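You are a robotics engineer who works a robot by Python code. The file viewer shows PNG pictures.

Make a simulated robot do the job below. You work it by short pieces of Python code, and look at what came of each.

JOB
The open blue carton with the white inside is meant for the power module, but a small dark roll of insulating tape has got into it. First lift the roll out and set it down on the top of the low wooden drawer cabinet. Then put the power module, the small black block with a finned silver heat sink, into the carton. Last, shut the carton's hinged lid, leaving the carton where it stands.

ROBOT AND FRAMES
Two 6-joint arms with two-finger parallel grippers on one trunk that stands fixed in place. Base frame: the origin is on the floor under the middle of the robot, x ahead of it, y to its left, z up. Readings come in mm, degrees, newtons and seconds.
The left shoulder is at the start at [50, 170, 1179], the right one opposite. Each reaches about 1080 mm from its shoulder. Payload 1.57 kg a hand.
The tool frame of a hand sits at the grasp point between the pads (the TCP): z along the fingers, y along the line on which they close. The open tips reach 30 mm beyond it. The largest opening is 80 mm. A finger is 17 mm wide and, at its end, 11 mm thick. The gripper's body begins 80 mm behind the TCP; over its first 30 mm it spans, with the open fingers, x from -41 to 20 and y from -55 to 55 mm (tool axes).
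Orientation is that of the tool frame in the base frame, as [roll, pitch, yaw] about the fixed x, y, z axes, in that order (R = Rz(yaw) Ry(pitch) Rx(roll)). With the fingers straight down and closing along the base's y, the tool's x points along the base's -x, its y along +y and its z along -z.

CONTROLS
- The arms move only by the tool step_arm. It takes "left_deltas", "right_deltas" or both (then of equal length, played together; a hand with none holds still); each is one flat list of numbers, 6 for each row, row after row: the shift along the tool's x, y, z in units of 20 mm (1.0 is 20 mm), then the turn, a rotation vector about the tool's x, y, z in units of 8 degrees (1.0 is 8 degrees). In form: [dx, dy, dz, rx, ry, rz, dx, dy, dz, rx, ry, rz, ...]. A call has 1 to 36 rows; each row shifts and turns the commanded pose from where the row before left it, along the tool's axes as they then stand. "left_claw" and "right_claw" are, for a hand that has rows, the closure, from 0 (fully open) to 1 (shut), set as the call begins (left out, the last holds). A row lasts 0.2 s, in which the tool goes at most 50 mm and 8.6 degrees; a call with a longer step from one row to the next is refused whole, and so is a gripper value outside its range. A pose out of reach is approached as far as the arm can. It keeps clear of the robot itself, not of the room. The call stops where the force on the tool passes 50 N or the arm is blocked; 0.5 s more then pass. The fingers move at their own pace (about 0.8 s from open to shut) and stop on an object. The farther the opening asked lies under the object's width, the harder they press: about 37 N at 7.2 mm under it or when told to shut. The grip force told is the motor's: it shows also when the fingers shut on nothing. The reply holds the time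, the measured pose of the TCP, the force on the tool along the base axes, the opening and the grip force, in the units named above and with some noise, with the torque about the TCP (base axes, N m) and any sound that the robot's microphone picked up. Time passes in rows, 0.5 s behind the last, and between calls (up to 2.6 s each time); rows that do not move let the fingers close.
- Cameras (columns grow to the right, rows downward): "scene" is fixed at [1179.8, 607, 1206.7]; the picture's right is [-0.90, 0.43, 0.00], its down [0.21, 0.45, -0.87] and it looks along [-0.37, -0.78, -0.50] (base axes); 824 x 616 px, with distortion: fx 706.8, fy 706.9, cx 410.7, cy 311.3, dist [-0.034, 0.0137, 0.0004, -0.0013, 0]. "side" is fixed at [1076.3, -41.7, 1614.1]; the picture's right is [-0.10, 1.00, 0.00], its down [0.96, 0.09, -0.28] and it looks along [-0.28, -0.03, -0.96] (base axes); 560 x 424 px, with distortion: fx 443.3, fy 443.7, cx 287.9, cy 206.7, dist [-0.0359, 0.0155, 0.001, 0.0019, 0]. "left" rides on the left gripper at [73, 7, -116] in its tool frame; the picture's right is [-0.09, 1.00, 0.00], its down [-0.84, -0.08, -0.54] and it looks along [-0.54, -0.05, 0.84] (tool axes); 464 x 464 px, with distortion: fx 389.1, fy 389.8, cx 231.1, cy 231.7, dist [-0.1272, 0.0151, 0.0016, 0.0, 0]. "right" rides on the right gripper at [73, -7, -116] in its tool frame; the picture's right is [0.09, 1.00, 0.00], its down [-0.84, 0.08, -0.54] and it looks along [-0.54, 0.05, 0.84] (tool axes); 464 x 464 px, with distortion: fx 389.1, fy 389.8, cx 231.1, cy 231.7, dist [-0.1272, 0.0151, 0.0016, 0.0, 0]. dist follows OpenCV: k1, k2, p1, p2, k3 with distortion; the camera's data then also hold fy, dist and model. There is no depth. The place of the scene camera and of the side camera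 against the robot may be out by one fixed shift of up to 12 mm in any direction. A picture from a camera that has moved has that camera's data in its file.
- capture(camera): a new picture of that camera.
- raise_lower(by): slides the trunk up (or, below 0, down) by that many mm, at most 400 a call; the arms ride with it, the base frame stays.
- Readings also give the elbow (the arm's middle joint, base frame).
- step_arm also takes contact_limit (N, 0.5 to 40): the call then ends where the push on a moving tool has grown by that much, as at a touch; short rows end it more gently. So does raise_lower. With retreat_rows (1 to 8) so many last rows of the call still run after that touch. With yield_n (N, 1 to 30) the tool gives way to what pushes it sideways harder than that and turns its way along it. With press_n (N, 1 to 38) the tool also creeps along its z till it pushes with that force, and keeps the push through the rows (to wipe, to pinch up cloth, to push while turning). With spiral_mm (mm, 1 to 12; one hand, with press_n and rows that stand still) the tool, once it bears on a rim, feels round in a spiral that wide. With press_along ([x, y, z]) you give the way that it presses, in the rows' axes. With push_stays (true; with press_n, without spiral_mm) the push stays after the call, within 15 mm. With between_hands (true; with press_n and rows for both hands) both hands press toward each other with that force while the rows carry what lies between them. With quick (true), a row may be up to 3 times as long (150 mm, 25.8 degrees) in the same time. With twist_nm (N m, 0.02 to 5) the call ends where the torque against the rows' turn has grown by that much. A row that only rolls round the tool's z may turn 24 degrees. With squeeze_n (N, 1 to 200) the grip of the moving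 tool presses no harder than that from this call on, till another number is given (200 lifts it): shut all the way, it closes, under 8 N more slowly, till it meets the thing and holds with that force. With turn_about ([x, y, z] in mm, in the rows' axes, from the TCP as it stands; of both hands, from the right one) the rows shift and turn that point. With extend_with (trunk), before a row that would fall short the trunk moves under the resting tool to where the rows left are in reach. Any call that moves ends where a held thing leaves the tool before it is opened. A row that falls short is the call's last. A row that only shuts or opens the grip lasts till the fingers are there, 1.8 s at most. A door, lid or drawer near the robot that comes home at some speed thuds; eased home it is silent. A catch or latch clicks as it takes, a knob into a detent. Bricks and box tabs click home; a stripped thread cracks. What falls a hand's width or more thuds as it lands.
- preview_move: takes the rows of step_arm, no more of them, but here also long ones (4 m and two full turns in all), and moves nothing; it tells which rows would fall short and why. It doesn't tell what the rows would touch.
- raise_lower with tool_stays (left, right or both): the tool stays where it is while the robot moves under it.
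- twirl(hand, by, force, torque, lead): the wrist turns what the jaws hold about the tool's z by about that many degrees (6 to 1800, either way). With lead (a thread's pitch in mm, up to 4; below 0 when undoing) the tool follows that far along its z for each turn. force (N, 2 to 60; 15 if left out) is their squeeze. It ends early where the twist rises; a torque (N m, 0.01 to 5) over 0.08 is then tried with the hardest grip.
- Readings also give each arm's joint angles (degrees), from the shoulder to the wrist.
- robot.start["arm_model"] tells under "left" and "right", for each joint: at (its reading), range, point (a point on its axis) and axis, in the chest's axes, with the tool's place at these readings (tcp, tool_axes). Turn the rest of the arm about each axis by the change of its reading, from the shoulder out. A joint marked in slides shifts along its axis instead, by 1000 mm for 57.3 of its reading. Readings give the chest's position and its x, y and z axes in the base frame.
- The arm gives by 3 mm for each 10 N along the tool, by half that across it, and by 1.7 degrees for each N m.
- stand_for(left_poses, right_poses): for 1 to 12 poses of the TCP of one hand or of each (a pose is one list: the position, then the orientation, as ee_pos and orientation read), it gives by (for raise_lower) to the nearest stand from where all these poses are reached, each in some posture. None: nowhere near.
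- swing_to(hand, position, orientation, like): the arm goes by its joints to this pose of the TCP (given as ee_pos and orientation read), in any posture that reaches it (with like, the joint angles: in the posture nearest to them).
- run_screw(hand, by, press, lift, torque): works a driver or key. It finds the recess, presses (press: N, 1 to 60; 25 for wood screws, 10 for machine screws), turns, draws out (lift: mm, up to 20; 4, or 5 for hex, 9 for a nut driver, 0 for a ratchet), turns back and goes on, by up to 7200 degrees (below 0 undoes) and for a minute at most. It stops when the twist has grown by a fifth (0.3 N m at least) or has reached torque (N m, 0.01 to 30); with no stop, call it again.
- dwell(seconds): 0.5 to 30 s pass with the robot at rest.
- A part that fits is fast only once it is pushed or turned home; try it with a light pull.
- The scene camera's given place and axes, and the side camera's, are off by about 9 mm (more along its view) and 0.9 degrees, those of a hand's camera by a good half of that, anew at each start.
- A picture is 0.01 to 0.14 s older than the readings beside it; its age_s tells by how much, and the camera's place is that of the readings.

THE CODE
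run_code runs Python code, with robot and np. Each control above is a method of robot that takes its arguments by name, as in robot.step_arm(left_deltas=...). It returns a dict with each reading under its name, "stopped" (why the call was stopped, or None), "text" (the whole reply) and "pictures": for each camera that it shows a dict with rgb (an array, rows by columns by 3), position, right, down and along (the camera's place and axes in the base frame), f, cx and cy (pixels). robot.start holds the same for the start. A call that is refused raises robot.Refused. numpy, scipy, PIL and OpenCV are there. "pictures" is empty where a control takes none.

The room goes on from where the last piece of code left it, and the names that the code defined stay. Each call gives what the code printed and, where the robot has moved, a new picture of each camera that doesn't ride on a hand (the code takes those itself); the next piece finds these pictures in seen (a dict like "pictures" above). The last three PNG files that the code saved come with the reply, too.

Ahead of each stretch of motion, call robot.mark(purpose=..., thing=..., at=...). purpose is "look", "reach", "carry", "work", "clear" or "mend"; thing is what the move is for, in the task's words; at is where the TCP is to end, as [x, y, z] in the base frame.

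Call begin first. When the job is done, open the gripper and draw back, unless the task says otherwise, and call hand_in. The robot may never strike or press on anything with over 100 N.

Request:
begin()

```text
The code runs in /workdir/runs/start0.
time: 0.0
left_ee_pos: [793.5, 169.6, 957.0]
left_orientation: [-180.0, -0.1, -180.0]
left_contact_force: [0.0, -0.1, -1.0]
left_torque: [-0.01, 0.0, 0.0]
left_width: 80.2
left_gripper_force: 0.1
left_joint angles: [0.0, 0.0, 9.8, 9.8, 0.0, -89.9, 0.0]
left_elbow: [692.6, 171.0, 1176.8]
right_ee_pos: [719.8, -306.4, 957.3]
right_orientation: [-180.0, 0.0, 180.0]
right_contact_force: [0.7, -0.5, 0.7]
right_torque: [0.03, 0.02, 0.05]
right_width: 79.9
right_gripper_force: 0.0
right_joint angles: [11.5, 0.0, 7.2, 8.9, 0.0, -89.9, -11.5]
right_elbow: [618.4, -288.6, 1178.8]
trunk travel left (down, up): [-684.0, 286.0]
chest position: [2.6, 0.4, 1178.2]
chest axes: [[1.0, -0.0002, -0.0017], [0.0002, 1.0, 0.0002], [0.0017, -0.0002, 1.0]]
at 0 s; pictures: scene, side
```

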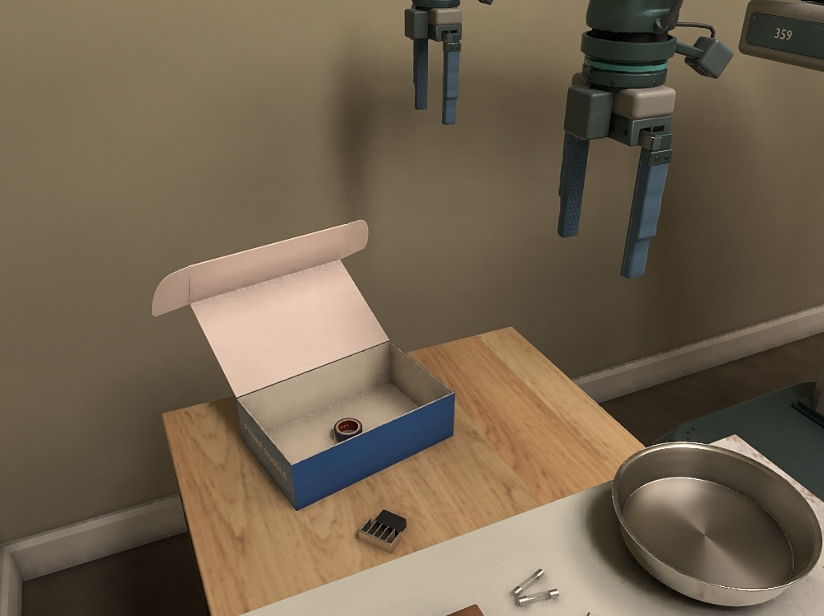

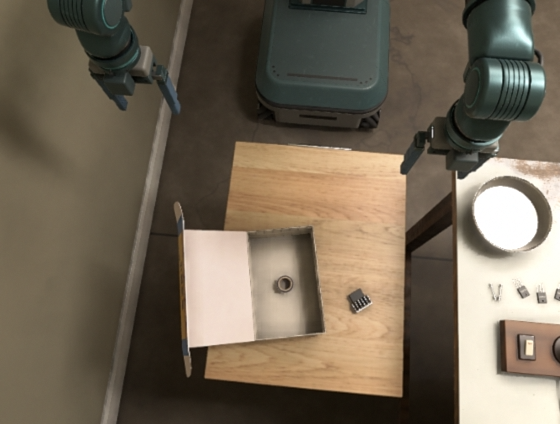

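```python
import cv2, json
from PIL import Image
S=robot.start
print(S.keys())
for k,v in S.items():
    if k not in('pictures','text'): print(k,v)
for k,p in S['pictures'].items():
    print(k,{a:b for a,b in p.items() if a!='rgb'})
def crop(p,box,s,name):
    im=Image.fromarray(p['rgb'] if isinstance(p,dict) else p).crop(box)
    im=im.resize((im.width*s,im.height*s),Image.BICUBIC); im.save(name)
crop(S['pictures']['scene'],(130,200,490,570),3,'a.png')
crop(S['pictures']['side'],(160,120,420,410),4,'b.png')
```

```text
dict_keys(['stopped', 'text', 'time', 'left_ee_pos', 'left_orientation', 'left_contact_force', 'left_torque', 'left_width', 'left_gripper_force', 'left_joint angles', 'left_elbow', 'right_ee_pos', 'right_orientation', 'right_contact_force', 'right_torque', 'right_width', 'right_gripper_force', 'right_joint angles', 'right_elbow', 'trunk travel left (down, up)', 'chest position', 'chest axes', 'pictures', 'arm_model'])
stopped None
time 0.0
left_ee_pos [793.5, 169.6, 957.0]
left_orientation [-180.0, -0.1, -180.0]
left_contact_force [0.0, -0.1, -1.0]
left_torque [-0.01, 0.0, 0.0]
left_width 80.2
left_gripper_force 0.1
left_joint angles [0.0, 0.0, 9.8, 9.8, 0.0, -89.9, 0.0]
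left_elbow [692.6, 171.0, 1176.8]
right_ee_pos [719.8, -306.4, 957.3]
right_orientation [-180.0, 0.0, 180.0]
right_contact_force [0.7, -0.5, 0.7]
right_torque [0.03, 0.02, 0.05]
right_width 79.9
right_gripper_force 0.0
right_joint angles [11.5, 0.0, 7.2, 8.9, 0.0, -89.9, -11.5]
right_elbow [618.4, -288.6, 1178.8]
trunk travel left (down, up) [-684.0, 286.0]
chest position [2.6, 0.4, 1178.2]
chest axes [[1.0, -0.0002, -0.0017], [0.0002, 1.0, 0.0002], [0.0017, -0.0002, 1.0]]
arm_model {'left': {'at': [-0.01, 0.0, 9.79, 9.79, -0.03, -89.94, 0.04], 'range': [[-107.0, 107.0], [0.0, 0.0], [0.0, 14.0], [0.0, 14.0], [-164.0, 164.0], [-115.0, 115.0], [-172.0, 172.0]], 'point': [[48.2, 170.2, -109.2], [48.0, 170.2, 0.8], [498.9, 170.2, 1.5], [689.7, 170.2, 1.8], [689.7, 170.2, 1.8], [789.7, 170.1, 2.0], [789.9, 170.2, -63.0]], 'axis': [[-0.0017, 0.0002, 1.0], [0.0, 0.0, 0.0], [1.0, -0.0001, 0.0017], [1.0, -0.0001, 0.0017], [-1.0, 0.0001, -0.0017], [-0.0001, -1.0, -0.0003], [-0.0027, -0.0003, 1.0]], 'slides': [False, False, True, True, False, False, False], 'tcp': [790.3, 170.2, -218.0], 'tool_axes': [[-1.0, -0.0005, -0.0027], [-0.0006, 1.0, 0.0003], [0.0027, 0.0003, -1.0]]}, 'right': {'at': [11.49, 0.01, 7.23, 8.88, 0.02, -89.92, -11.49], 'range': [[-107.0, 107.0], [0.0, 0.0], [0.0, 14.0], [0.0, 14.0], [-164.0, 164.0], [-115.0, 115.0], [-172.0, 172.0]], 'point': [[48.2, -169.8, -109.2], [48.0, -169.8, 0.8], [446.1, -250.7, 1.5], [617.6, -285.6, 1.8], [617.6, -285.6, 1.8], [715.6, -305.5, 2.0], [715.8, -305.5, -63.0]], 'axis': [[0.0017, -0.0002, -1.0], [0.0, 0.0, 0.0], [0.98, -0.1993, 0.0017], [0.98, -0.1993, 0.0017], [0.98, -0.1993, 0.0017], [-0.1993, -0.9799, -0.0005], [0.0032, -0.0002, -1.0]], 'slides': [False, False, True, True, False, False, False], 'tcp': [716.3, -305.5, -218.0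], 'tool_axes': [[-1.0, 0.0, -0.0032], [0.0, 1.0, -0.0002], [0.0032, -0.0002, -1.0]]}}
scene {'position': array([1179.8,  607. , 1206.7]), 'right': array([-0.9036,  0.4283,  0.    ]), 'down': array([ 0.2129,  0.4492, -0.8677]), 'along': array([-0.3717, -0.7841, -0.4971]), 'f': 706.8, 'cx': 410.7, 'cy': 311.3, 'fy': 706.9, 'dist': array([-0.034 ,  0.0137,  0.0004, -0.0013,  0.    ]), 'model': 'radial', 'age_s': 0.115}
right {'position': array([ 648.5, -313.9, 1073.3]), 'right': array([-9.280e-02,  9.957e-01, -4.000e-04]), 'down': array([0.8366, 0.0782, 0.5422]), 'along': array([ 0.5399,  0.0499, -0.8403]), 'f': 389.1, 'cx': 231.1, 'cy': 231.7, 'fy': 389.8, 'dist': array([-0.1272,  0.0151,  0.0016,  0.    ,  0.    ]), 'model': 'radial', 'age_s': 0.037}
left {'position': array([ 721.2,  176. , 1073.1]), 'right': array([0.0924, 0.9957, 0.0021]), 'down': array([ 0.8374, -0.0788,  0.5408]), 'along': array([ 0.5386, -0.0482, -0.8412]), 'f': 389.1, 'cx': 231.1, 'cy': 231.7, 'fy': 389.8, 'dist': array([-0.1272,  0.0151,  0.0016,  0.    ,  0.    ]), 'model': 'radial', 'age_s': 0.031}
side {'position': array([1076.3,  -41.7, 1614.1]), 'right': array([-0.0967,  0.9953,  0.    ]), 'down': array([ 0.9556,  0.0928, -0.2797]), 'along': array([-0.2784, -0.027 , -0.9601]), 'f': 443.3, 'cx': 287.9, 'cy': 206.7, 'fy': 443.7, 'dist': array([-0.0359,  0.0155,  0.001 ,  0.0019,  0.    ]), 'model': 'radial', 'age_s': 0.093}
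at 0 s; pictures: a.png, b.png
```

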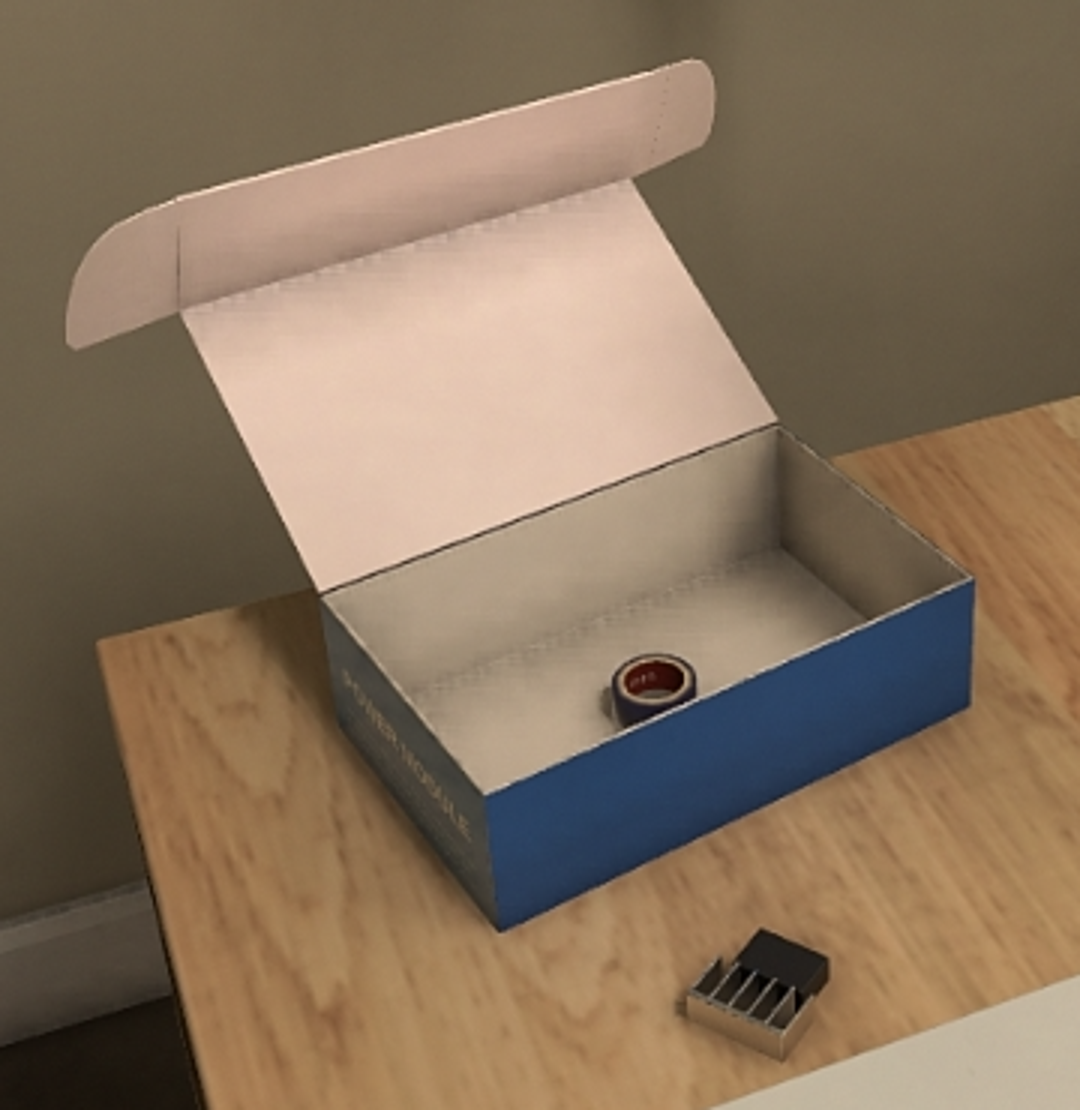

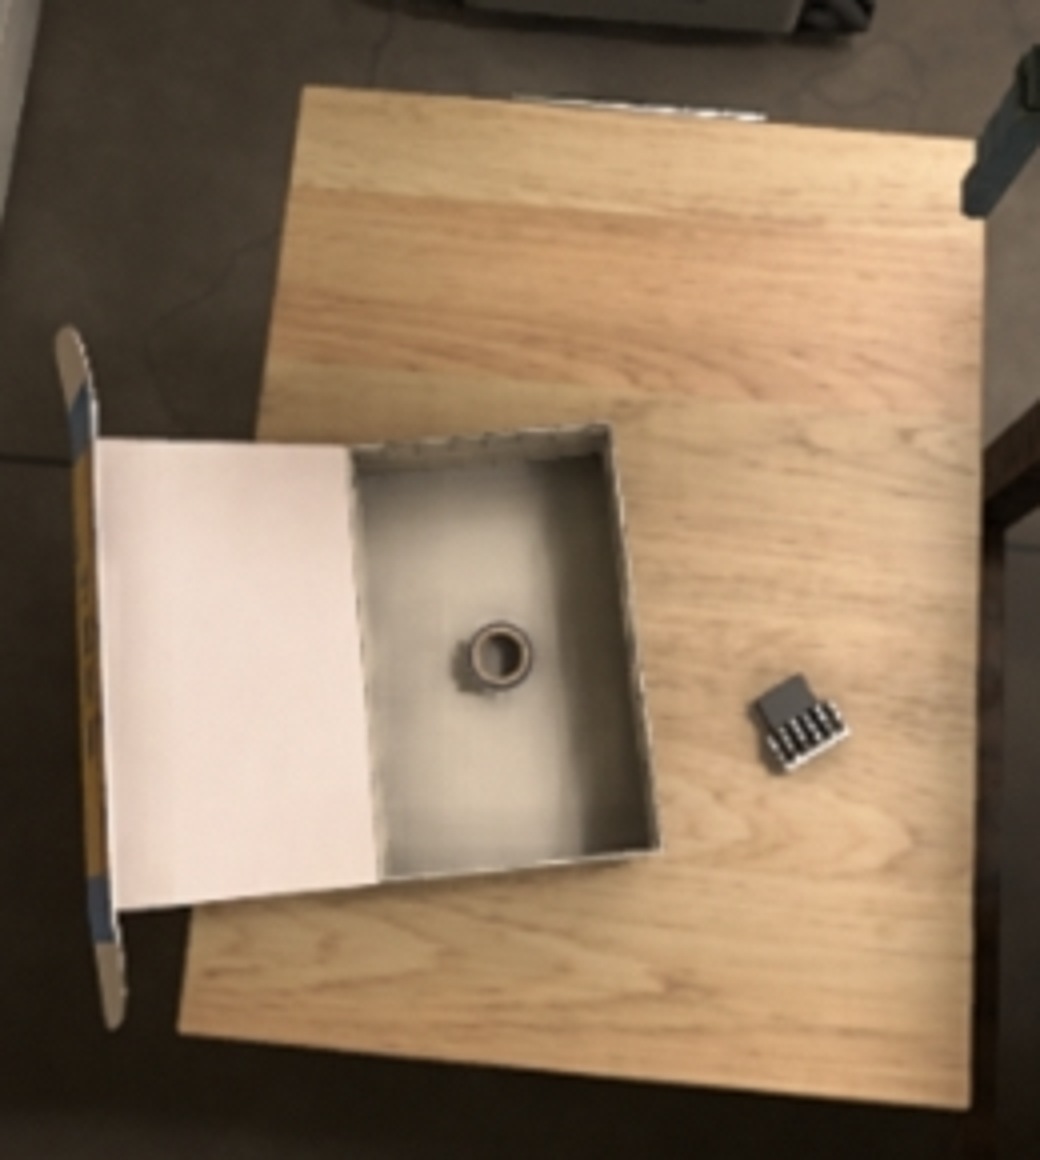

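```python
def ray(p,u,v):
    K=np.array([[p['f'],0,p['cx']],[0,p.get('fy',p['f']),p['cy']],[0,0,1.]])
    x,y=cv2.undistortPoints(np.array([[[u,v]]],float),K,np.array(p['dist'],float))[0,0]
    d=np.array(p['right'])*x+np.array(p['down'])*y+np.array(p['along'])
    return np.array(p['position'],float),d/np.linalg.norm(d)
def proj(p,X):
    X=np.atleast_2d(np.array(X,float))-p['position']
    c=np.stack([X@p['right'],X@p['down'],X@p['along']],1)
    K=np.array([[p['f'],0,p['cx']],[0,p.get('fy',p['f']),p['cy']],[0,0,1.]])
    return cv2.projectPoints(c,np.zeros(3),np.zeros(3),K,np.array(p['dist'],float))[0][:,0]
def tri(*obs):
    A=np.zeros((3,3));b=np.zeros(3);R=[]
    for p,u,v in obs:
        o,d=ray(p,u,v);M=np.eye(3)-np.outer(d,d);A+=M;b+=M@o;R.append((o,M))
    X=np.linalg.solve(A,b)
    return X,[round(float(np.linalg.norm(M@(X-o))),1) for o,M in R]
def onz(p,u,v,z):
    o,d=ray(p,u,v);return o+d*(z-o[2])/d[2]
np.set_printoptions(precision=1,suppress=True)
sc=S['pictures']['scene'];sd=S['pictures']['side']
A=lambda x,y:(sc,130+(x+.5)/3-.5,200+(y+.5)/3-.5)
B=lambda x,y:(sd,160+(x+.5)/4-.5,120+(y+.5)/4-.5)
pts={'front far top':((487,795),(661,851)),'front near top':((973,577),(609,425)),'hinge far':((321,594),(380,880)),'hinge near':((779,424),(349,447)),
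'lid far':((181,311),(117,909)),'lid near':((631,178),(98,438)),'roll':((654,677),(500,655)),'cab far right':((97,641),(178,1031)),'mod':((785,958),(785,701)),
'cab near right':((1146,379),(304,87)),'earfar':((72,348),(115,1029)),'earnear':((712,140),(67,326))}
for k,(a,b) in pts.items(): print(k,*tri(A(*a),B(*b)))
crop(S['pictures']['left'],(0,0,464,464),2,'a.png');crop(S['pictures']['right'],(0,0,464,464),2,'b.png')
```

```text
front far top [1055.8   33.   688.9] [7.1, 7.1]
front near top [837.2  -9.6 686.6] [8.1, 8.1]
hinge far [1082.7 -105.9  692.6] [7.8, 7.8]
hinge near [ 863.3 -147.6  689.5] [8.2, 8.2]
lid far [1106.  -218.1  772.3] [7.9, 7.9]
lid near [ 888.4 -261.8  769.5] [8.3, 8.3]
roll [960.4 -57.5 642.8] [7.8, 7.8]
cab far right [1168.5 -207.7  625.6] [9.3, 9.3]
mod [969.8  99.6 632.2] [7.0, 7.0]
cab near right [ 622.6 -210.5  615.9] [10.3, 10.3]
earfar [1154.5 -211.4  770.1] [10.5, 10.5]
earnear [ 834.6 -287.3  768.3] [6.5, 6.5]
at 0 s; pictures: a.png, b.png
```

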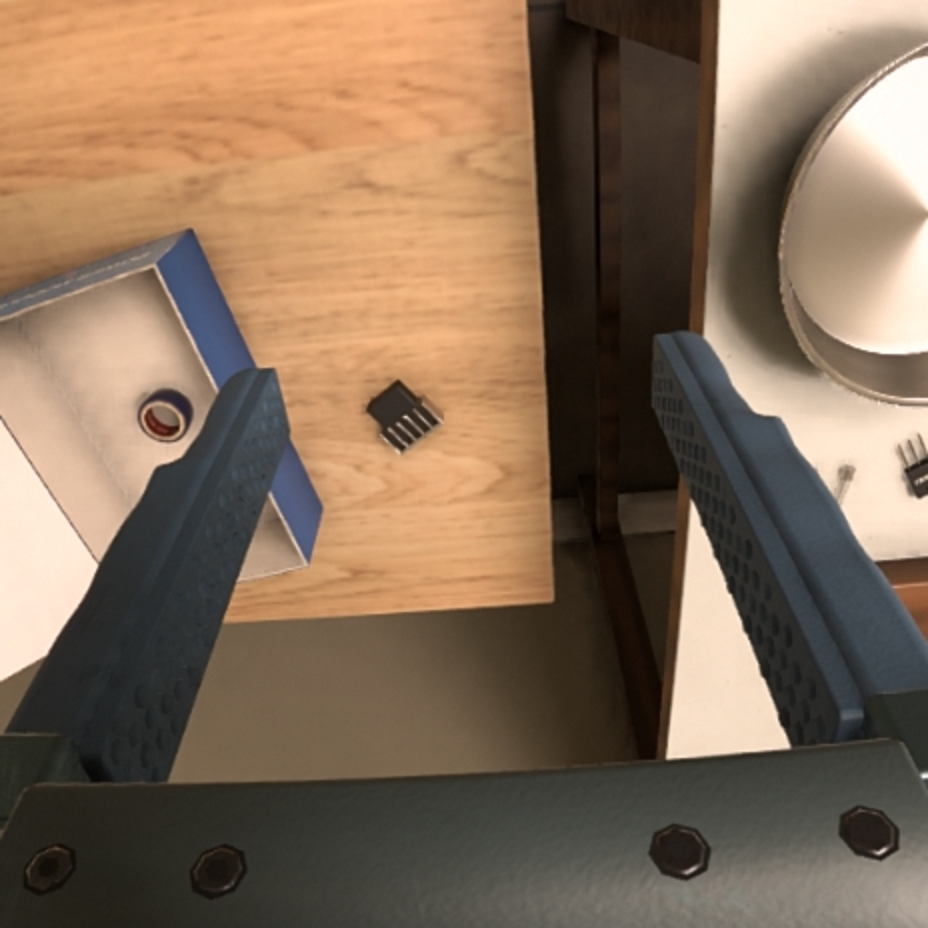

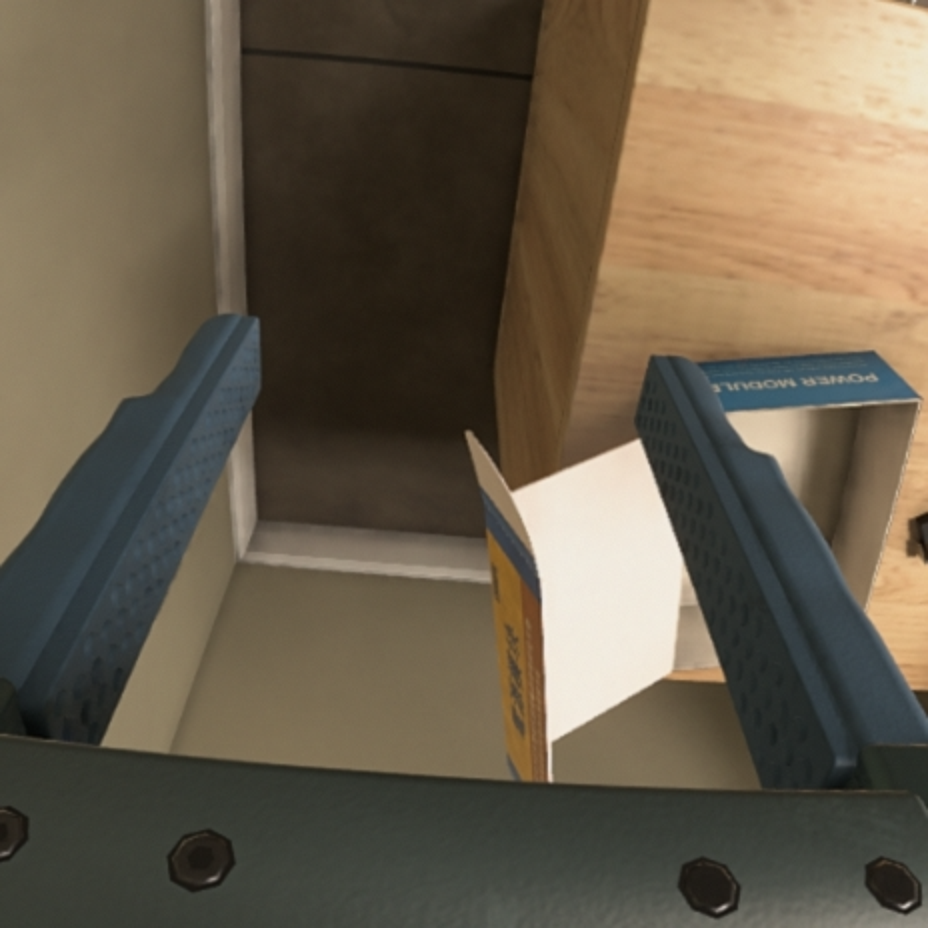

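```python
for rows in ([0,0,1,0,0,0],[0,0,2.4,0,0,0],[0,0,5,0,0,0],[-10,10,0,0,0,0],[-10,10,15,0,0,0]):
    r=robot.preview_move(right_deltas=rows);print(rows,r['text'])
r=robot.capture(camera='scene');print(r.keys(),r['text'])
```

```text
[0, 0, 1, 0, 0, 0] right hand would fall short: row 1 (row 1: the arm can't take that pose from this posture; short by 20.0 mm and 0.0 degrees; no clear posture reaches the last pose from here; with extend_with the robot looks for a place from which the rows are in reach)
[0, 0, 2.4, 0, 0, 0] right hand would fall short: row 1 (row 1: the arm can't take that pose from this posture; short by 47.0 mm and 0.0 degrees; no clear posture reaches the last pose from here; with extend_with the robot looks for a place from which the rows are in reach)
[0, 0, 5, 0, 0, 0] right hand would fall short: row 1 (row 1: the arm can't take that pose from this posture; short by 99.0 mm and 0.0 degrees; the last pose is in reach with the trunk moved by -100.0 mm; with extend_with the robot looks for a place from which the rows are in reach)
[-10, 10, 0, 0, 0, 0] every row is in reach
[-10, 10, 15, 0, 0, 0] right hand would fall short: row 1 (row 1: the arm can't take that pose from this posture; short by 411.0 mm and 0.0 degrees; no clear posture reaches the last pose from here; with extend_with the robot looks for a place from which the rows are in reach)
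dict_keys(['stopped', 'text', 'taken', 'pictures']) taken
at 0 s; pictures: scene, side
```

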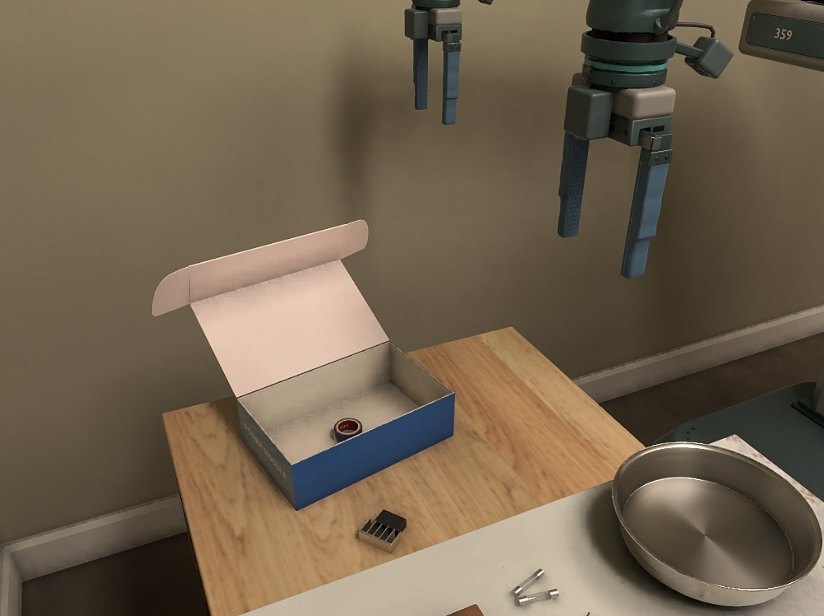

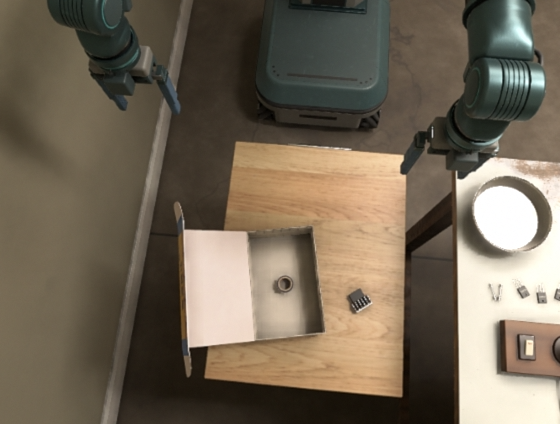

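```python
def cap(c,n=4):
    ps=[robot.capture(camera=c)['pictures'][c] for i in range(n)]
    p=dict(ps[0]);p['rgb']=np.mean([q['rgb'] for q in ps],0).round().astype(np.uint8)
    for k in('position','right','down','along'): p[k]=np.mean([q[k] for q in ps],0)
    return p
P0={c:cap(c) for c in('scene','side','left','right')}
from PIL import ImageDraw
def tiles(p,cs,name,h=16,s=10,cols=4):
    n=len(cs);W=2*h*s
    out=Image.new('RGB',(W*min(n,cols),W*((n+cols-1)//cols)))
    for i,(u,v) in enumerate(cs):
        u0,v0=int(round(u))-h,int(round(v))-h
        im=Image.fromarray(p['rgb']).crop((u0,v0,u0+2*h,v0+2*h)).resize((W,W),Image.BICUBIC)
        d=ImageDraw.Draw(im);x=(u-u0+.5)*s;y=(v-v0+.5)*s
        d.ellipse((x-2,y-2,x+2,y+2),fill=(255,0,0));d.text((3,3),f'{i}: {u:.1f},{v:.1f}',fill=(0,255,0));d.rectangle((0,0,W-1,W-1),outline=(255,255,255))
        out.paste(im,((i%cols)*W,(i//cols)*W))
    out.save(name)
tipsX=[[793.5,169.6-45.5,927],[793.5,169.6+45.5,927],[719.8,-306.4-45.5,927.3],[719.8,-306.4+45.5,927.3]]
tiles(P0['scene'],list(proj(P0['scene'],tipsX))+[A(*a)[1:] for a,b in pts.values()],'a.png',h=15)
tiles(P0['side'],list(proj(P0['side'],tipsX))+[B(*b)[1:] for a,b in pts.values()],'b.png',h=15)
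```

```text
at 0 s; pictures: a.png, b.png
```

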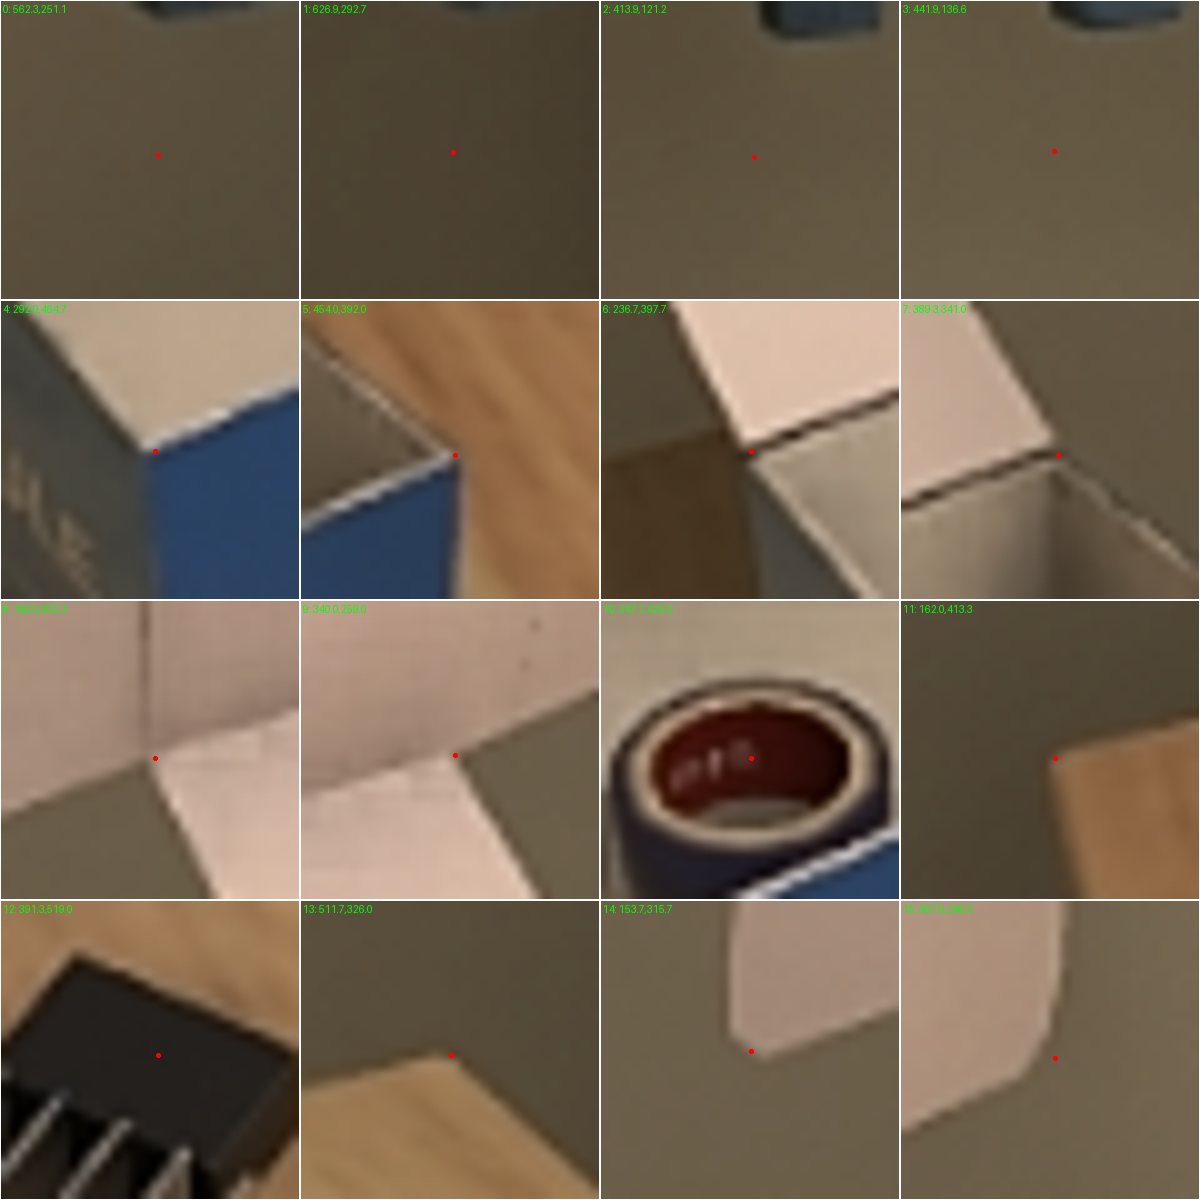

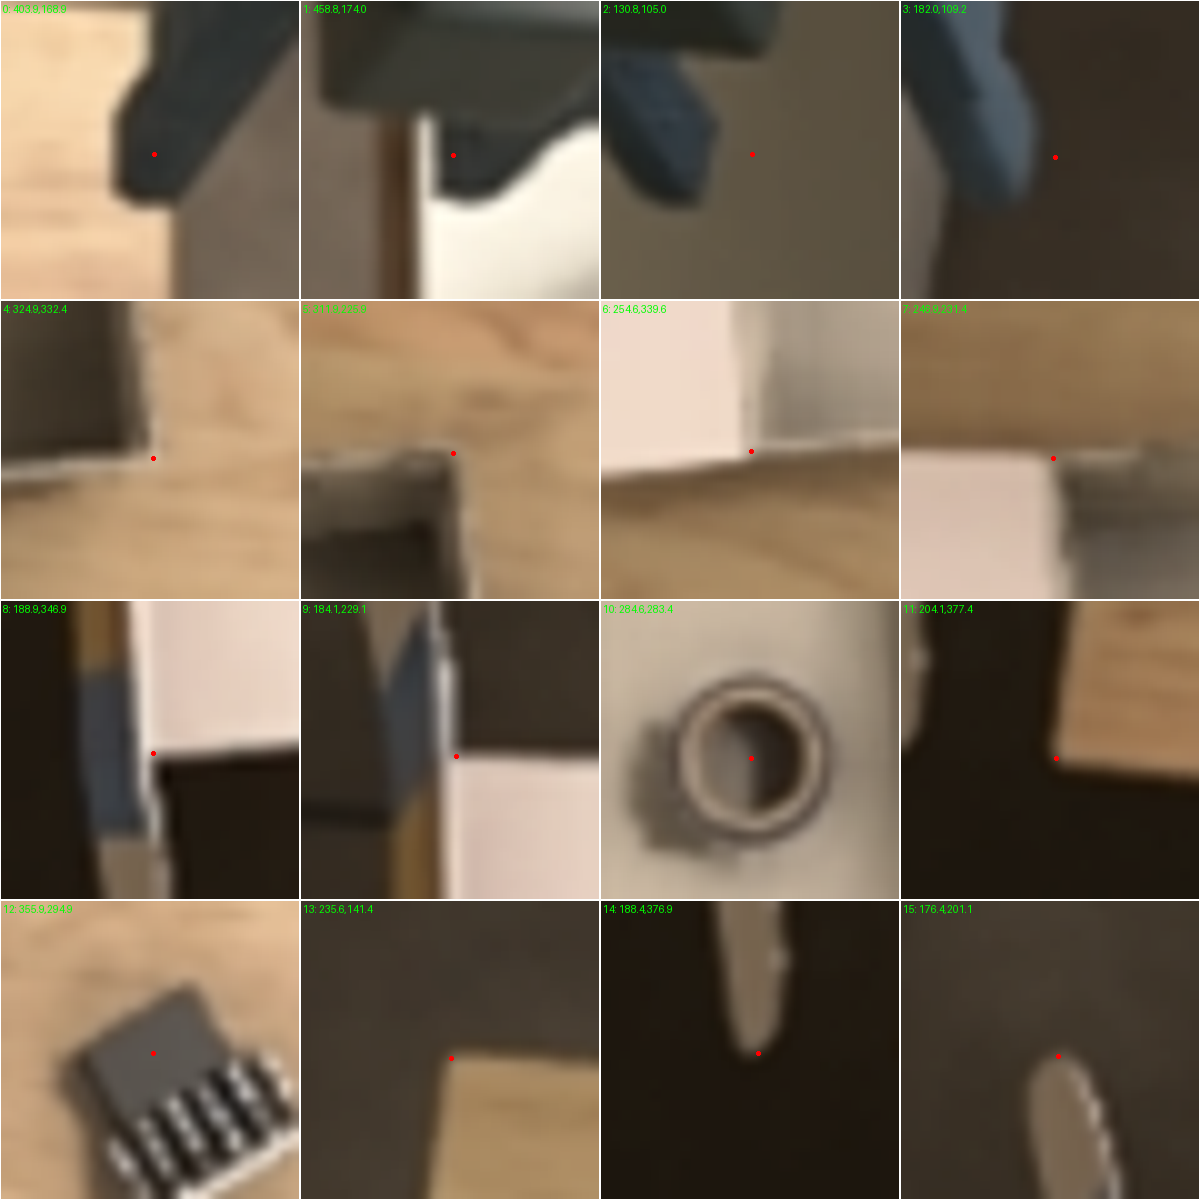

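```python
tiles(P0['scene'],[(568,235),(633,275),(420.5,108),(448.5,123),(296,509.5),(453,435),(189,265),(353,222.5),(384,509.3),(406,519),(390,553),(359,537)],'a.png',h=15)
L=lambda x,y:((x+.5)/2-.5,(y+.5)/2-.5)
tiles(P0['left'],[L(156,264),L(190,228),L(309,566),L(323,506),L(162,418),L(553,601),L(399,379),L(366,405),L(401,454),L(442,421)]+list(proj(P0['left'],[[793.5-8.5,169.6-40,927],[793.5-8.5,169.6+40,927]])),'b.png',h=15)
tiles(P0['right'],[L(920,400),L(874,351),L(641,438),L(513,491),L(552,741),L(673,672),L(467,431),L(541,595)]+list(proj(P0['right'],[[719.8-8.5,-306.4-40,927.3],[719.8-8.5,-306.4+40,927.3]])),'c.png',h=15)
```

```text
at 0 s; pictures: a.png, b.png, c.png
```

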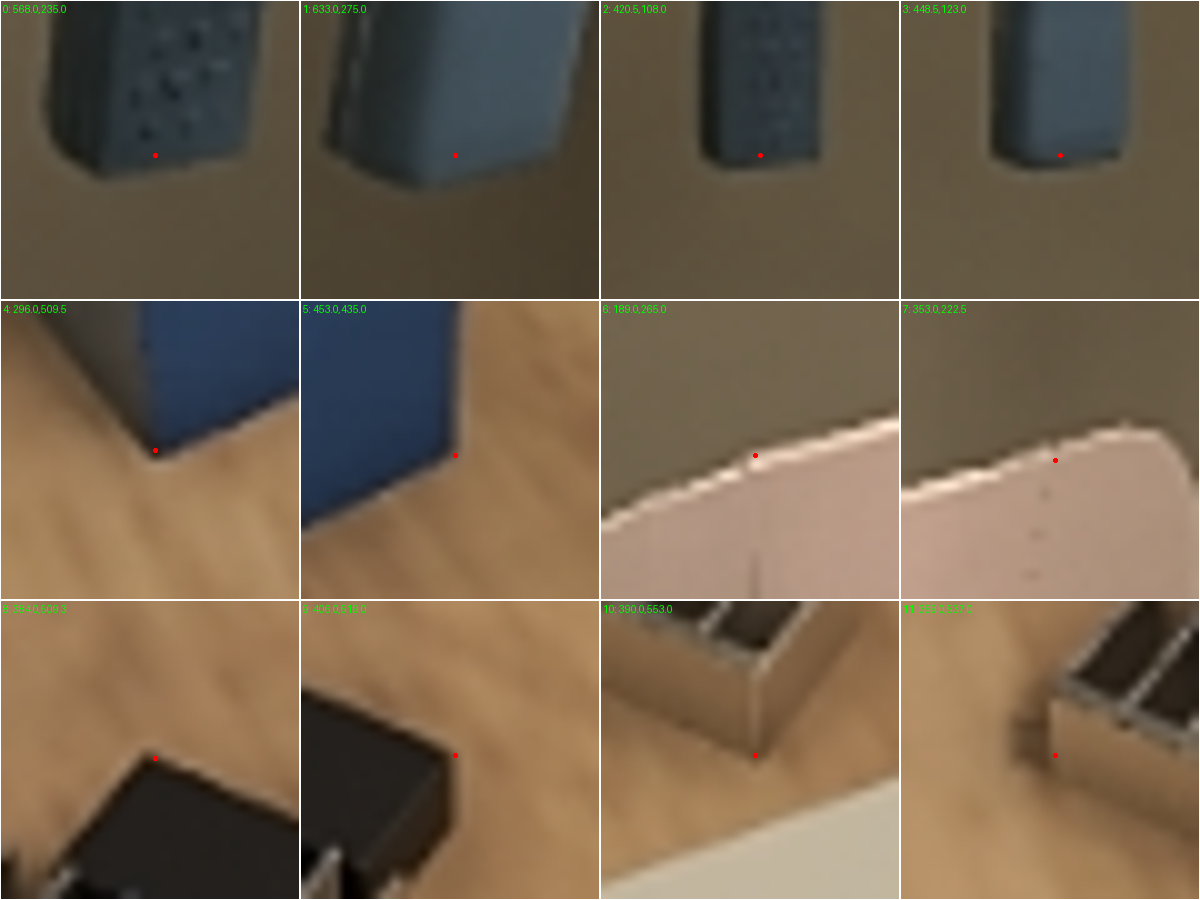

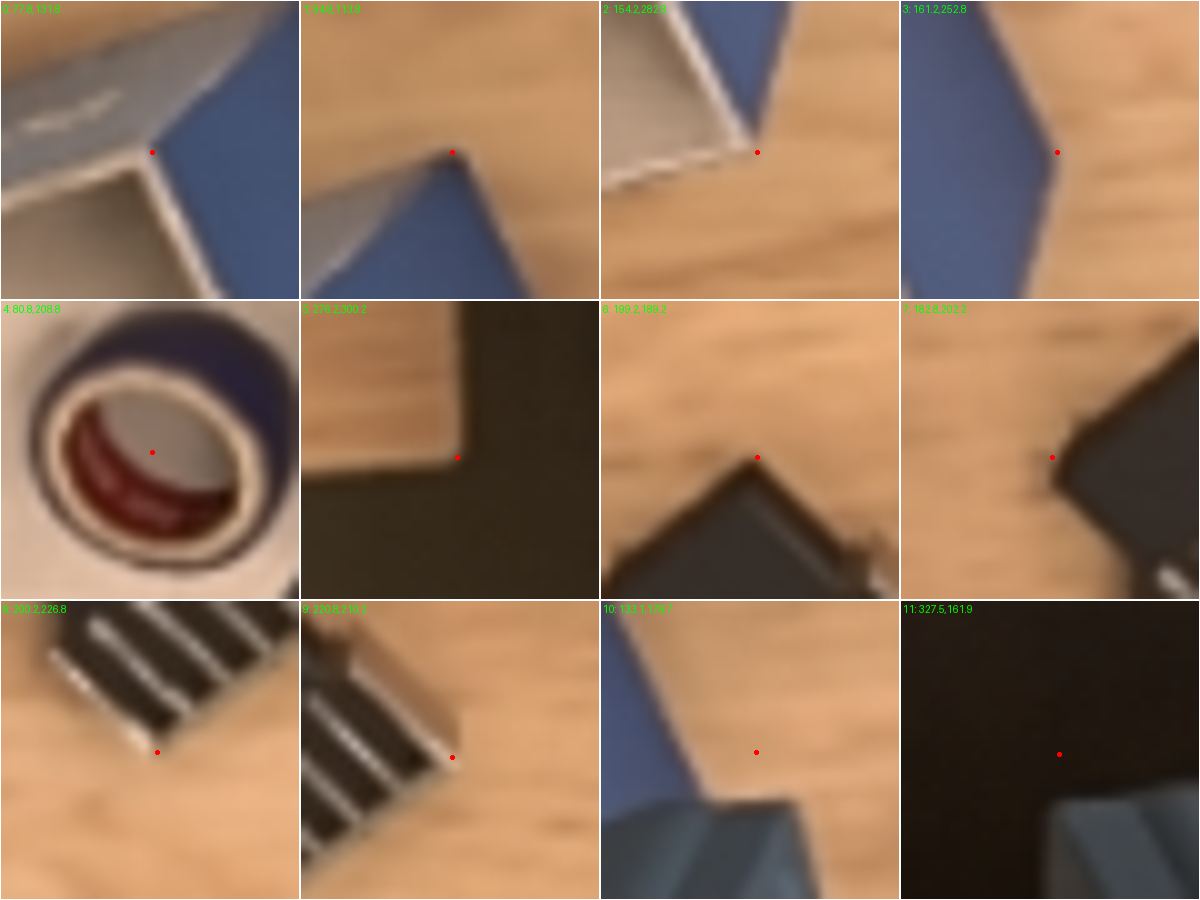

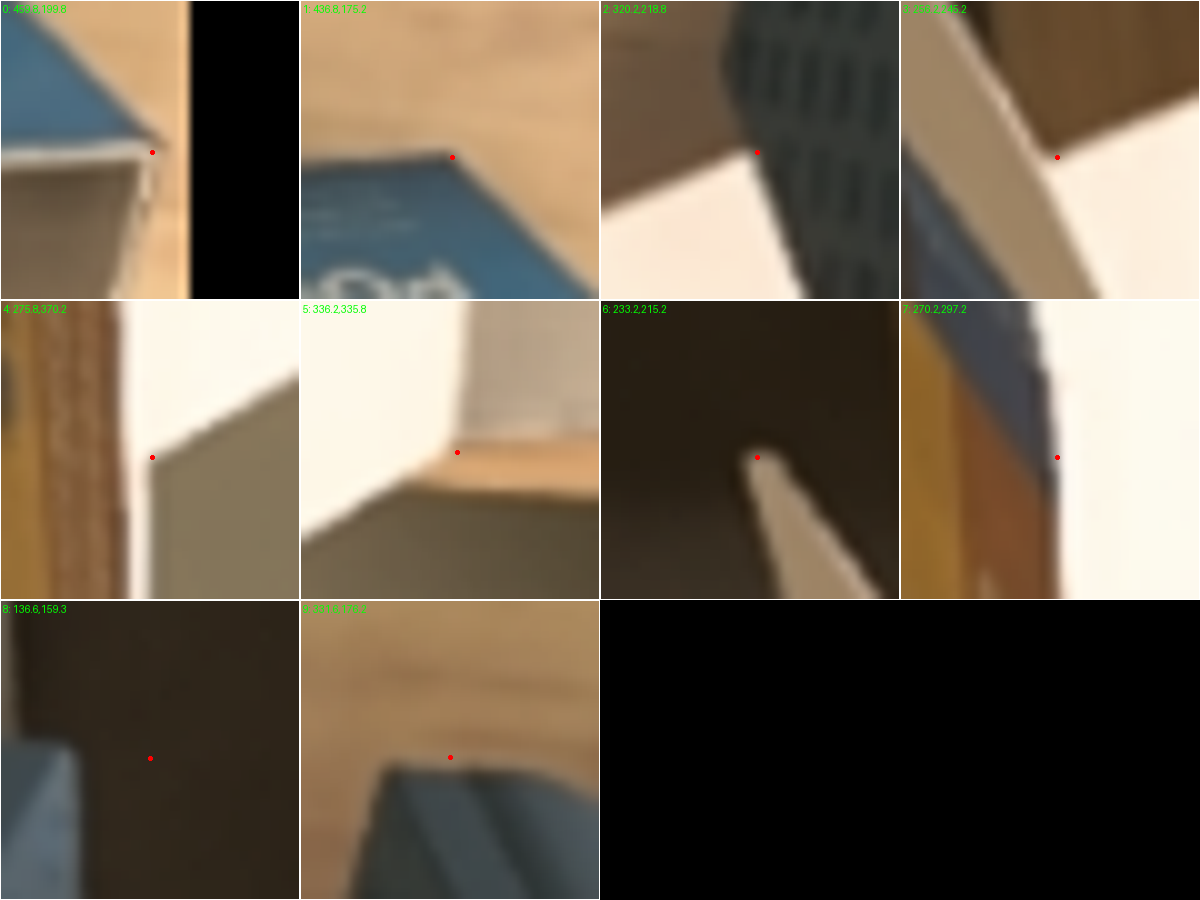

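```python
from scipy.spatial.transform import Rotation as Rot
from scipy.optimize import least_squares
cams=['scene','side','left','right']
COR={c:np.zeros(6) for c in cams}
def fix(p,c,cor=None):
    x=(COR if cor is None else cor)[c]
    M=np.stack([p['right'],p['down'],p['along']],1)
    q=dict(p);q['position']=p['position']+M@x[:3]
    M2=M@Rot.from_rotvec(np.radians(x[3:])).as_matrix()
    q['right'],q['down'],q['along']=M2.T
    return q
V={c:(P0[c],c) for c in cams}
OBS={'FF':{'scene':(291.2,464.7),'side':(324.9,332.4),'left':(154.0,282.8)},
'FN':{'scene':(454.3,392.0),'side':(311.9,225.0),'left':(77.6,131.6),'right':(460.2,199.2)},
'HF':{'scene':(236.3,398.2),'side':(254.3,339.6),'right':(336.0,335.2)},
'HN':{'scene':(388.8,341.0),'side':(246.9,231.0)},
'LF':{'scene':(189.5,303.3)},'LN':{'scene':(340,259)},
'roll':{'scene':(347.7,426.0),'side':(284.6,283.4),'left':(81.0,210.0)},
'cabFR':{'scene':(161.8,413.3),'side':(204.0,377.7)},'cabNR':{'scene':(511.2,325.7),'side':(235.4,141.0)},
'cabFL':{'side':B(970,1109)[1:],'left':(276.5,300.6)},
'FFb':{'scene':(296,510.5),'left':(161.3,252.8)},'FNb':{'scene':(453,434.7),'left':(95.3,113.2),'right':(436.6,174.6)},
'm1':{'scene':(383.4,508.7),'side':(348.4,294.0),'left':(183.0,204.8)},
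'm2':{'scene':(405.8,519.0),'side':(359.6,288.0),'left':(197.7,192.4)},
'm3':{'scene':(390.0,544.0),'left':(221.3,211.2)},'m4':{'scene':(358.6,530.0),'left':(200,227.4)},
}
KN=[('scene',(569.9,236.0),[793.5,129.6,927]),('scene',(620,274.5),[802,209.6,927]),('scene',(421.6,109),[719.8,-346.4,927.3]),('scene',(441.5,123.1),[728.3,-266.4,927.3]),
('side',(406.3,174),[802,129.6,927]),('side',(457,178.7),[802,209.6,927]),('side',(125.7,110.2),[728.3,-346.4,927.3]),('side',(127.3,102),[711.3,-346.4,927.3]),
('left',(137.2,183.5),[785,129.6,927]),('left',(327.5,166.8),[785,209.6,927]),('right',(129.3,158),[711.3,-346.4,927.3]),('right',(324.7,177),[711.3,-266.4,927.3])]
def bundle():
    global COR,PT
    names=[k for k in OBS if len(OBS[k])>1]
    X0=[tri(*[(fix(*V[c]),*uv) for c,uv in OBS[k].items()])[0] for k in names]
    def res(x,show=False):
        cor={c:x[6*i:6*i+6] for i,c in enumerate(cams)};X=dict(zip(names,x[24:].reshape(-1,3)))
        F={v:fix(*V[v],cor) for v in V};r=[]
        for c in cams: r+=list(cor[c]/(np.array([8,8,10,.6,.6,.6]) if c in('scene','side') else np.array([3,3,4,.35,.35,.35])))
        for k in names:
            e=[proj(F[c],X[k])[0]-uv for c,uv in OBS[k].items()]
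            if show: print(k,X[k],np.ravel(e))
            r+=list(np.ravel(e)/.5)
        for c,uv,Xk in KN:
            e=proj(F[c],Xk)[0]-uv
            if show: print(c,e)
            r+=list(e/(1. if V[c][1] in('scene','side') else 2.))
        for g in(['FF','FN','HF','HN'],['cabFR','cabNR','cabFL','FFb','FNb']):
            z=np.array([X[k][2] for k in g]);r+=list((z-z.mean())/.4)
        r+=list((X['FF']-X['FFb'])[:2]/.5)+list((X['FN']-X['FNb'])[:2]/.5)
        return np.array(r)
    s=least_squares(res,np.r_[np.concatenate([COR[c] for c in cams]),np.ravel(X0)])
    res(s.x,True);COR={c:s.x[6*i:6*i+6] for i,c in enumerate(cams)};PT=dict(zip(names,s.x[24:].reshape(-1,3)));print(COR,s.cost)
bundle()
F={c:fix(P0[c],c) for c in cams}
```

```text
FF [1055.2   35.3  668.3] [-0.1 -0.1  0.5  0.2 -0.3 -0.2]
FN [834.1  -7.3 668.2] [-0.2  0.   0.6 -0.1 -0.6 -0.2  0.3 -0.3]
HF [1082.4 -106.5  668.3] [ 0.3  0.  -0.1  0.4 -0.1  0.1]
HN [ 861.4 -147.7  668.4] [ 0.5  0.2 -0.5  0.5]
roll [958.3 -56.9 619.6] [ 0.   0.1 -0.  -0.2 -0.   0.1]
cabFR [1169.2 -209.4  599.2] [-0.2 -0.1  0.1 -0.2]
cabNR [ 621.2 -208.9  599.2] [-0.1 -0.2  0.2 -0.1]
cabFL [1169.8  208.4  599.3] [-0.4 -0.1  0.3  0. ]
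FFb [1055.2   35.3  599.2] [ 0.2  0.  -0.1  0.3]
FNb [833.6  -7.3 599.4] [-0.4  0.2  0.3 -0.  -0.2  0.2]
m1 [968.6  84.5 611.2] [ 0.1  0.  -0.   0.2 -0.   0. ]
m2 [952.2 107.7 610.3] [-0.2 -0.  -0.4 -0.4  0.4  0. ]
m3 [982.6 135.8 613.7] [ 0.2  0.1 -0.2  0.2]
m4 [1005.7  103.4  613.3] [-0.1 -0.1  0.2 -0.2]
scene [0.9 0.4]
scene [-0.6 -0.4]
scene [ 0.1 -0.3]
scene [-0.7 -0.6]
side [ 0.4 -0.1]
side [-0.7 -0.6]
side [0.  0.1]
side [ 0.4 -0.5]
left [ 2.4 -0.8]
left [-1.1 -0. ]
right [0.7 1. ]
right [-0.7 -0.9]
{'scene': array([ 2.6, 12.2,  2. , -0.4, -0.5, -0.4]), 'side': array([ 5. , -0.5, 17.4,  0.2,  0. ,  0.5]), 'left': array([-0.2, -1.9, -6.8, -0.4, -0.3, -0.1]), 'right': array([ 2.1, -0.1, -1. , -0.1,  0.3, -0.1])} 19.729377303221693
at 0 s; pictures: none, as the robot has not moved
```

```python
H0=(PT['HF']+PT['HN'])/2
ea=(PT['HF']-PT['HN']+PT['FF']-PT['FN']);ea[2]=0;ea/=np.linalg.norm(ea);ez=np.array([0,0,1.]);eb=np.cross(ez,ea)
BX=np.stack([ea,eb,ez],1)
tb=lambda X:(np.array(X)-H0)@BX
fb=lambda a,b,c:H0+BX@np.array([a,b,c],float)
print(H0,np.degrees(np.arctan2(ea[1],ea[0])))
for k in('FF','FN','HF','HN','roll'):print(k,tb(PT[k]))
def ona(p,u,v,a):
    o,d=ray(p,u,v);return o+d*(a-(o-H0)@ea)/(d@ea)
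for n,uv,a in(('LF',(189.5,303.3),112),('LN',(340,259),-112),('flapF',(188.7,265.8),112),('flapN',(352.5,221.3),-112)):
    X=ona(F['scene'],*uv,a);q=tb(X);print(n,X,q,np.hypot(q[1],q[2]),np.degrees(np.arctan2(q[2],q[1])),proj(F['side'],X),proj(F['right'],X))
X,e=tri((F['scene'],366.5,243),(F['right'],233.5,214.5),(F['side'],176.4,201.1));print('ear near',X,tb(X),e)
X,e=tri((F['scene'],152,314),(F['side'],187.8,377));print('ear far',X,tb(X),e)
# table
X,e=tri((F['scene'],735,434),(F['side'],453,156));print('table corner?',X,e)
X,e=tri((F['scene'],538,596),(F['side'],499,292));print('fuse',X,e);zt=X[2]
for uv in((458,200),(458,300),(459,420),(500,158),(555,162)):print('table edge',onz(F['side'],*uv,zt))
print(onz(F['scene'],735,434,zt),onz(F['scene'],245,614,zt))
print('pan',tri((F['scene'],716,515),(F['side'],512,213)))
for uv in((192,10),(150,215),(116,420)):print('wall base',onz(F['side'],*uv,0))
for uv in((128,260),(240,268),(122,50)):print('wall base',onz(F['right'],*uv,0))
print('roll dia',np.linalg.norm(onz(F['scene'],333.6,426,619.6)-onz(F['scene'],362,426,619.6)))
for k in('m1','m2','m3','m4'):print(k,PT[k])
crop(P0['scene'],(345,500,420,565),12,'a.png');crop(P0['left'],(170,178,235,238),12,'b.png');crop(P0['scene'],(520,0,824,300),3,'c.png')
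```

```text
[ 971.9 -127.1  668.4] 10.734786232437306
FF [112.1 144.   -0.1]
FN [-113.   143.4   -0.2]
HF [112.4  -0.3  -0.1]
HN [-112.4    0.3    0.1]
roll [ -0.3  71.5 -48.8]
LF [1106.2 -234.4  741.6] [ 112.  -130.4   73.2] 149.57549055697442 150.69290604759618 [[181.3 346.9]] [[253.8 381.8]]
LN [ 885.2 -271.1  744.6] [-112.  -125.3   76.2] 146.6894247189714 148.70100333565324 [[179.8 229. ]] [[246.8 253.1]]
flapF [1101.5 -209.6  806.3] [ 112.  -105.2  138. ] 173.5177432313896 127.32402624514945 [[187.2 346.2]] [[276.1 423.4]]
flapN [ 877.7 -231.5  817.5] [-112.   -85.1  149.1] 171.70087925879426 119.69717197649733 [[192.4 217.5]] [[294.9 298. ]]
ear near [ 834.1 -287.9  753.5] [-165.3 -132.3   85.1] [2.6, 2.5, 4.5]
ear far [1155.6 -213.   748.8] [ 164.5 -118.7   80.4] [0.8, 0.8]
table corner? [682.7 268.6 756.7] [3.3, 3.3]
fuse [955.4 346.3 762.6] [0.5, 0.5]
table edge [782.1 272.6 762.6]
table edge [977.2 269.1 762.6]
table edge [1182.6  268.   762.6]
table edge [684.1 360.4 762.6]
table edge [682.6 472.8 762.6]
[685.1 273.4 762.6] [1150.6  273.1  762.6]
pan (array([809.4, 362.6, 795.2]), [0.5, 0.5])
wall base [-253.5 -581.     0. ]
wall base [ 680.1 -595.9    0. ]
wall base [1389.  -587.9    0. ]
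wall base [1491.1 -587.1    0. ]
wall base [1488.1 -195.3    0. ]
wall base [ 806.3 -578.7    0. ]
roll dia 35.96289877724029
m1 [968.6  84.5 611.2]
m2 [952.2 107.7 610.3]
m3 [982.6 135.8 613.7]
m4 [1005.7  103.4  613.3]
at 0 s; pictures: a.png, b.png, c.png
```

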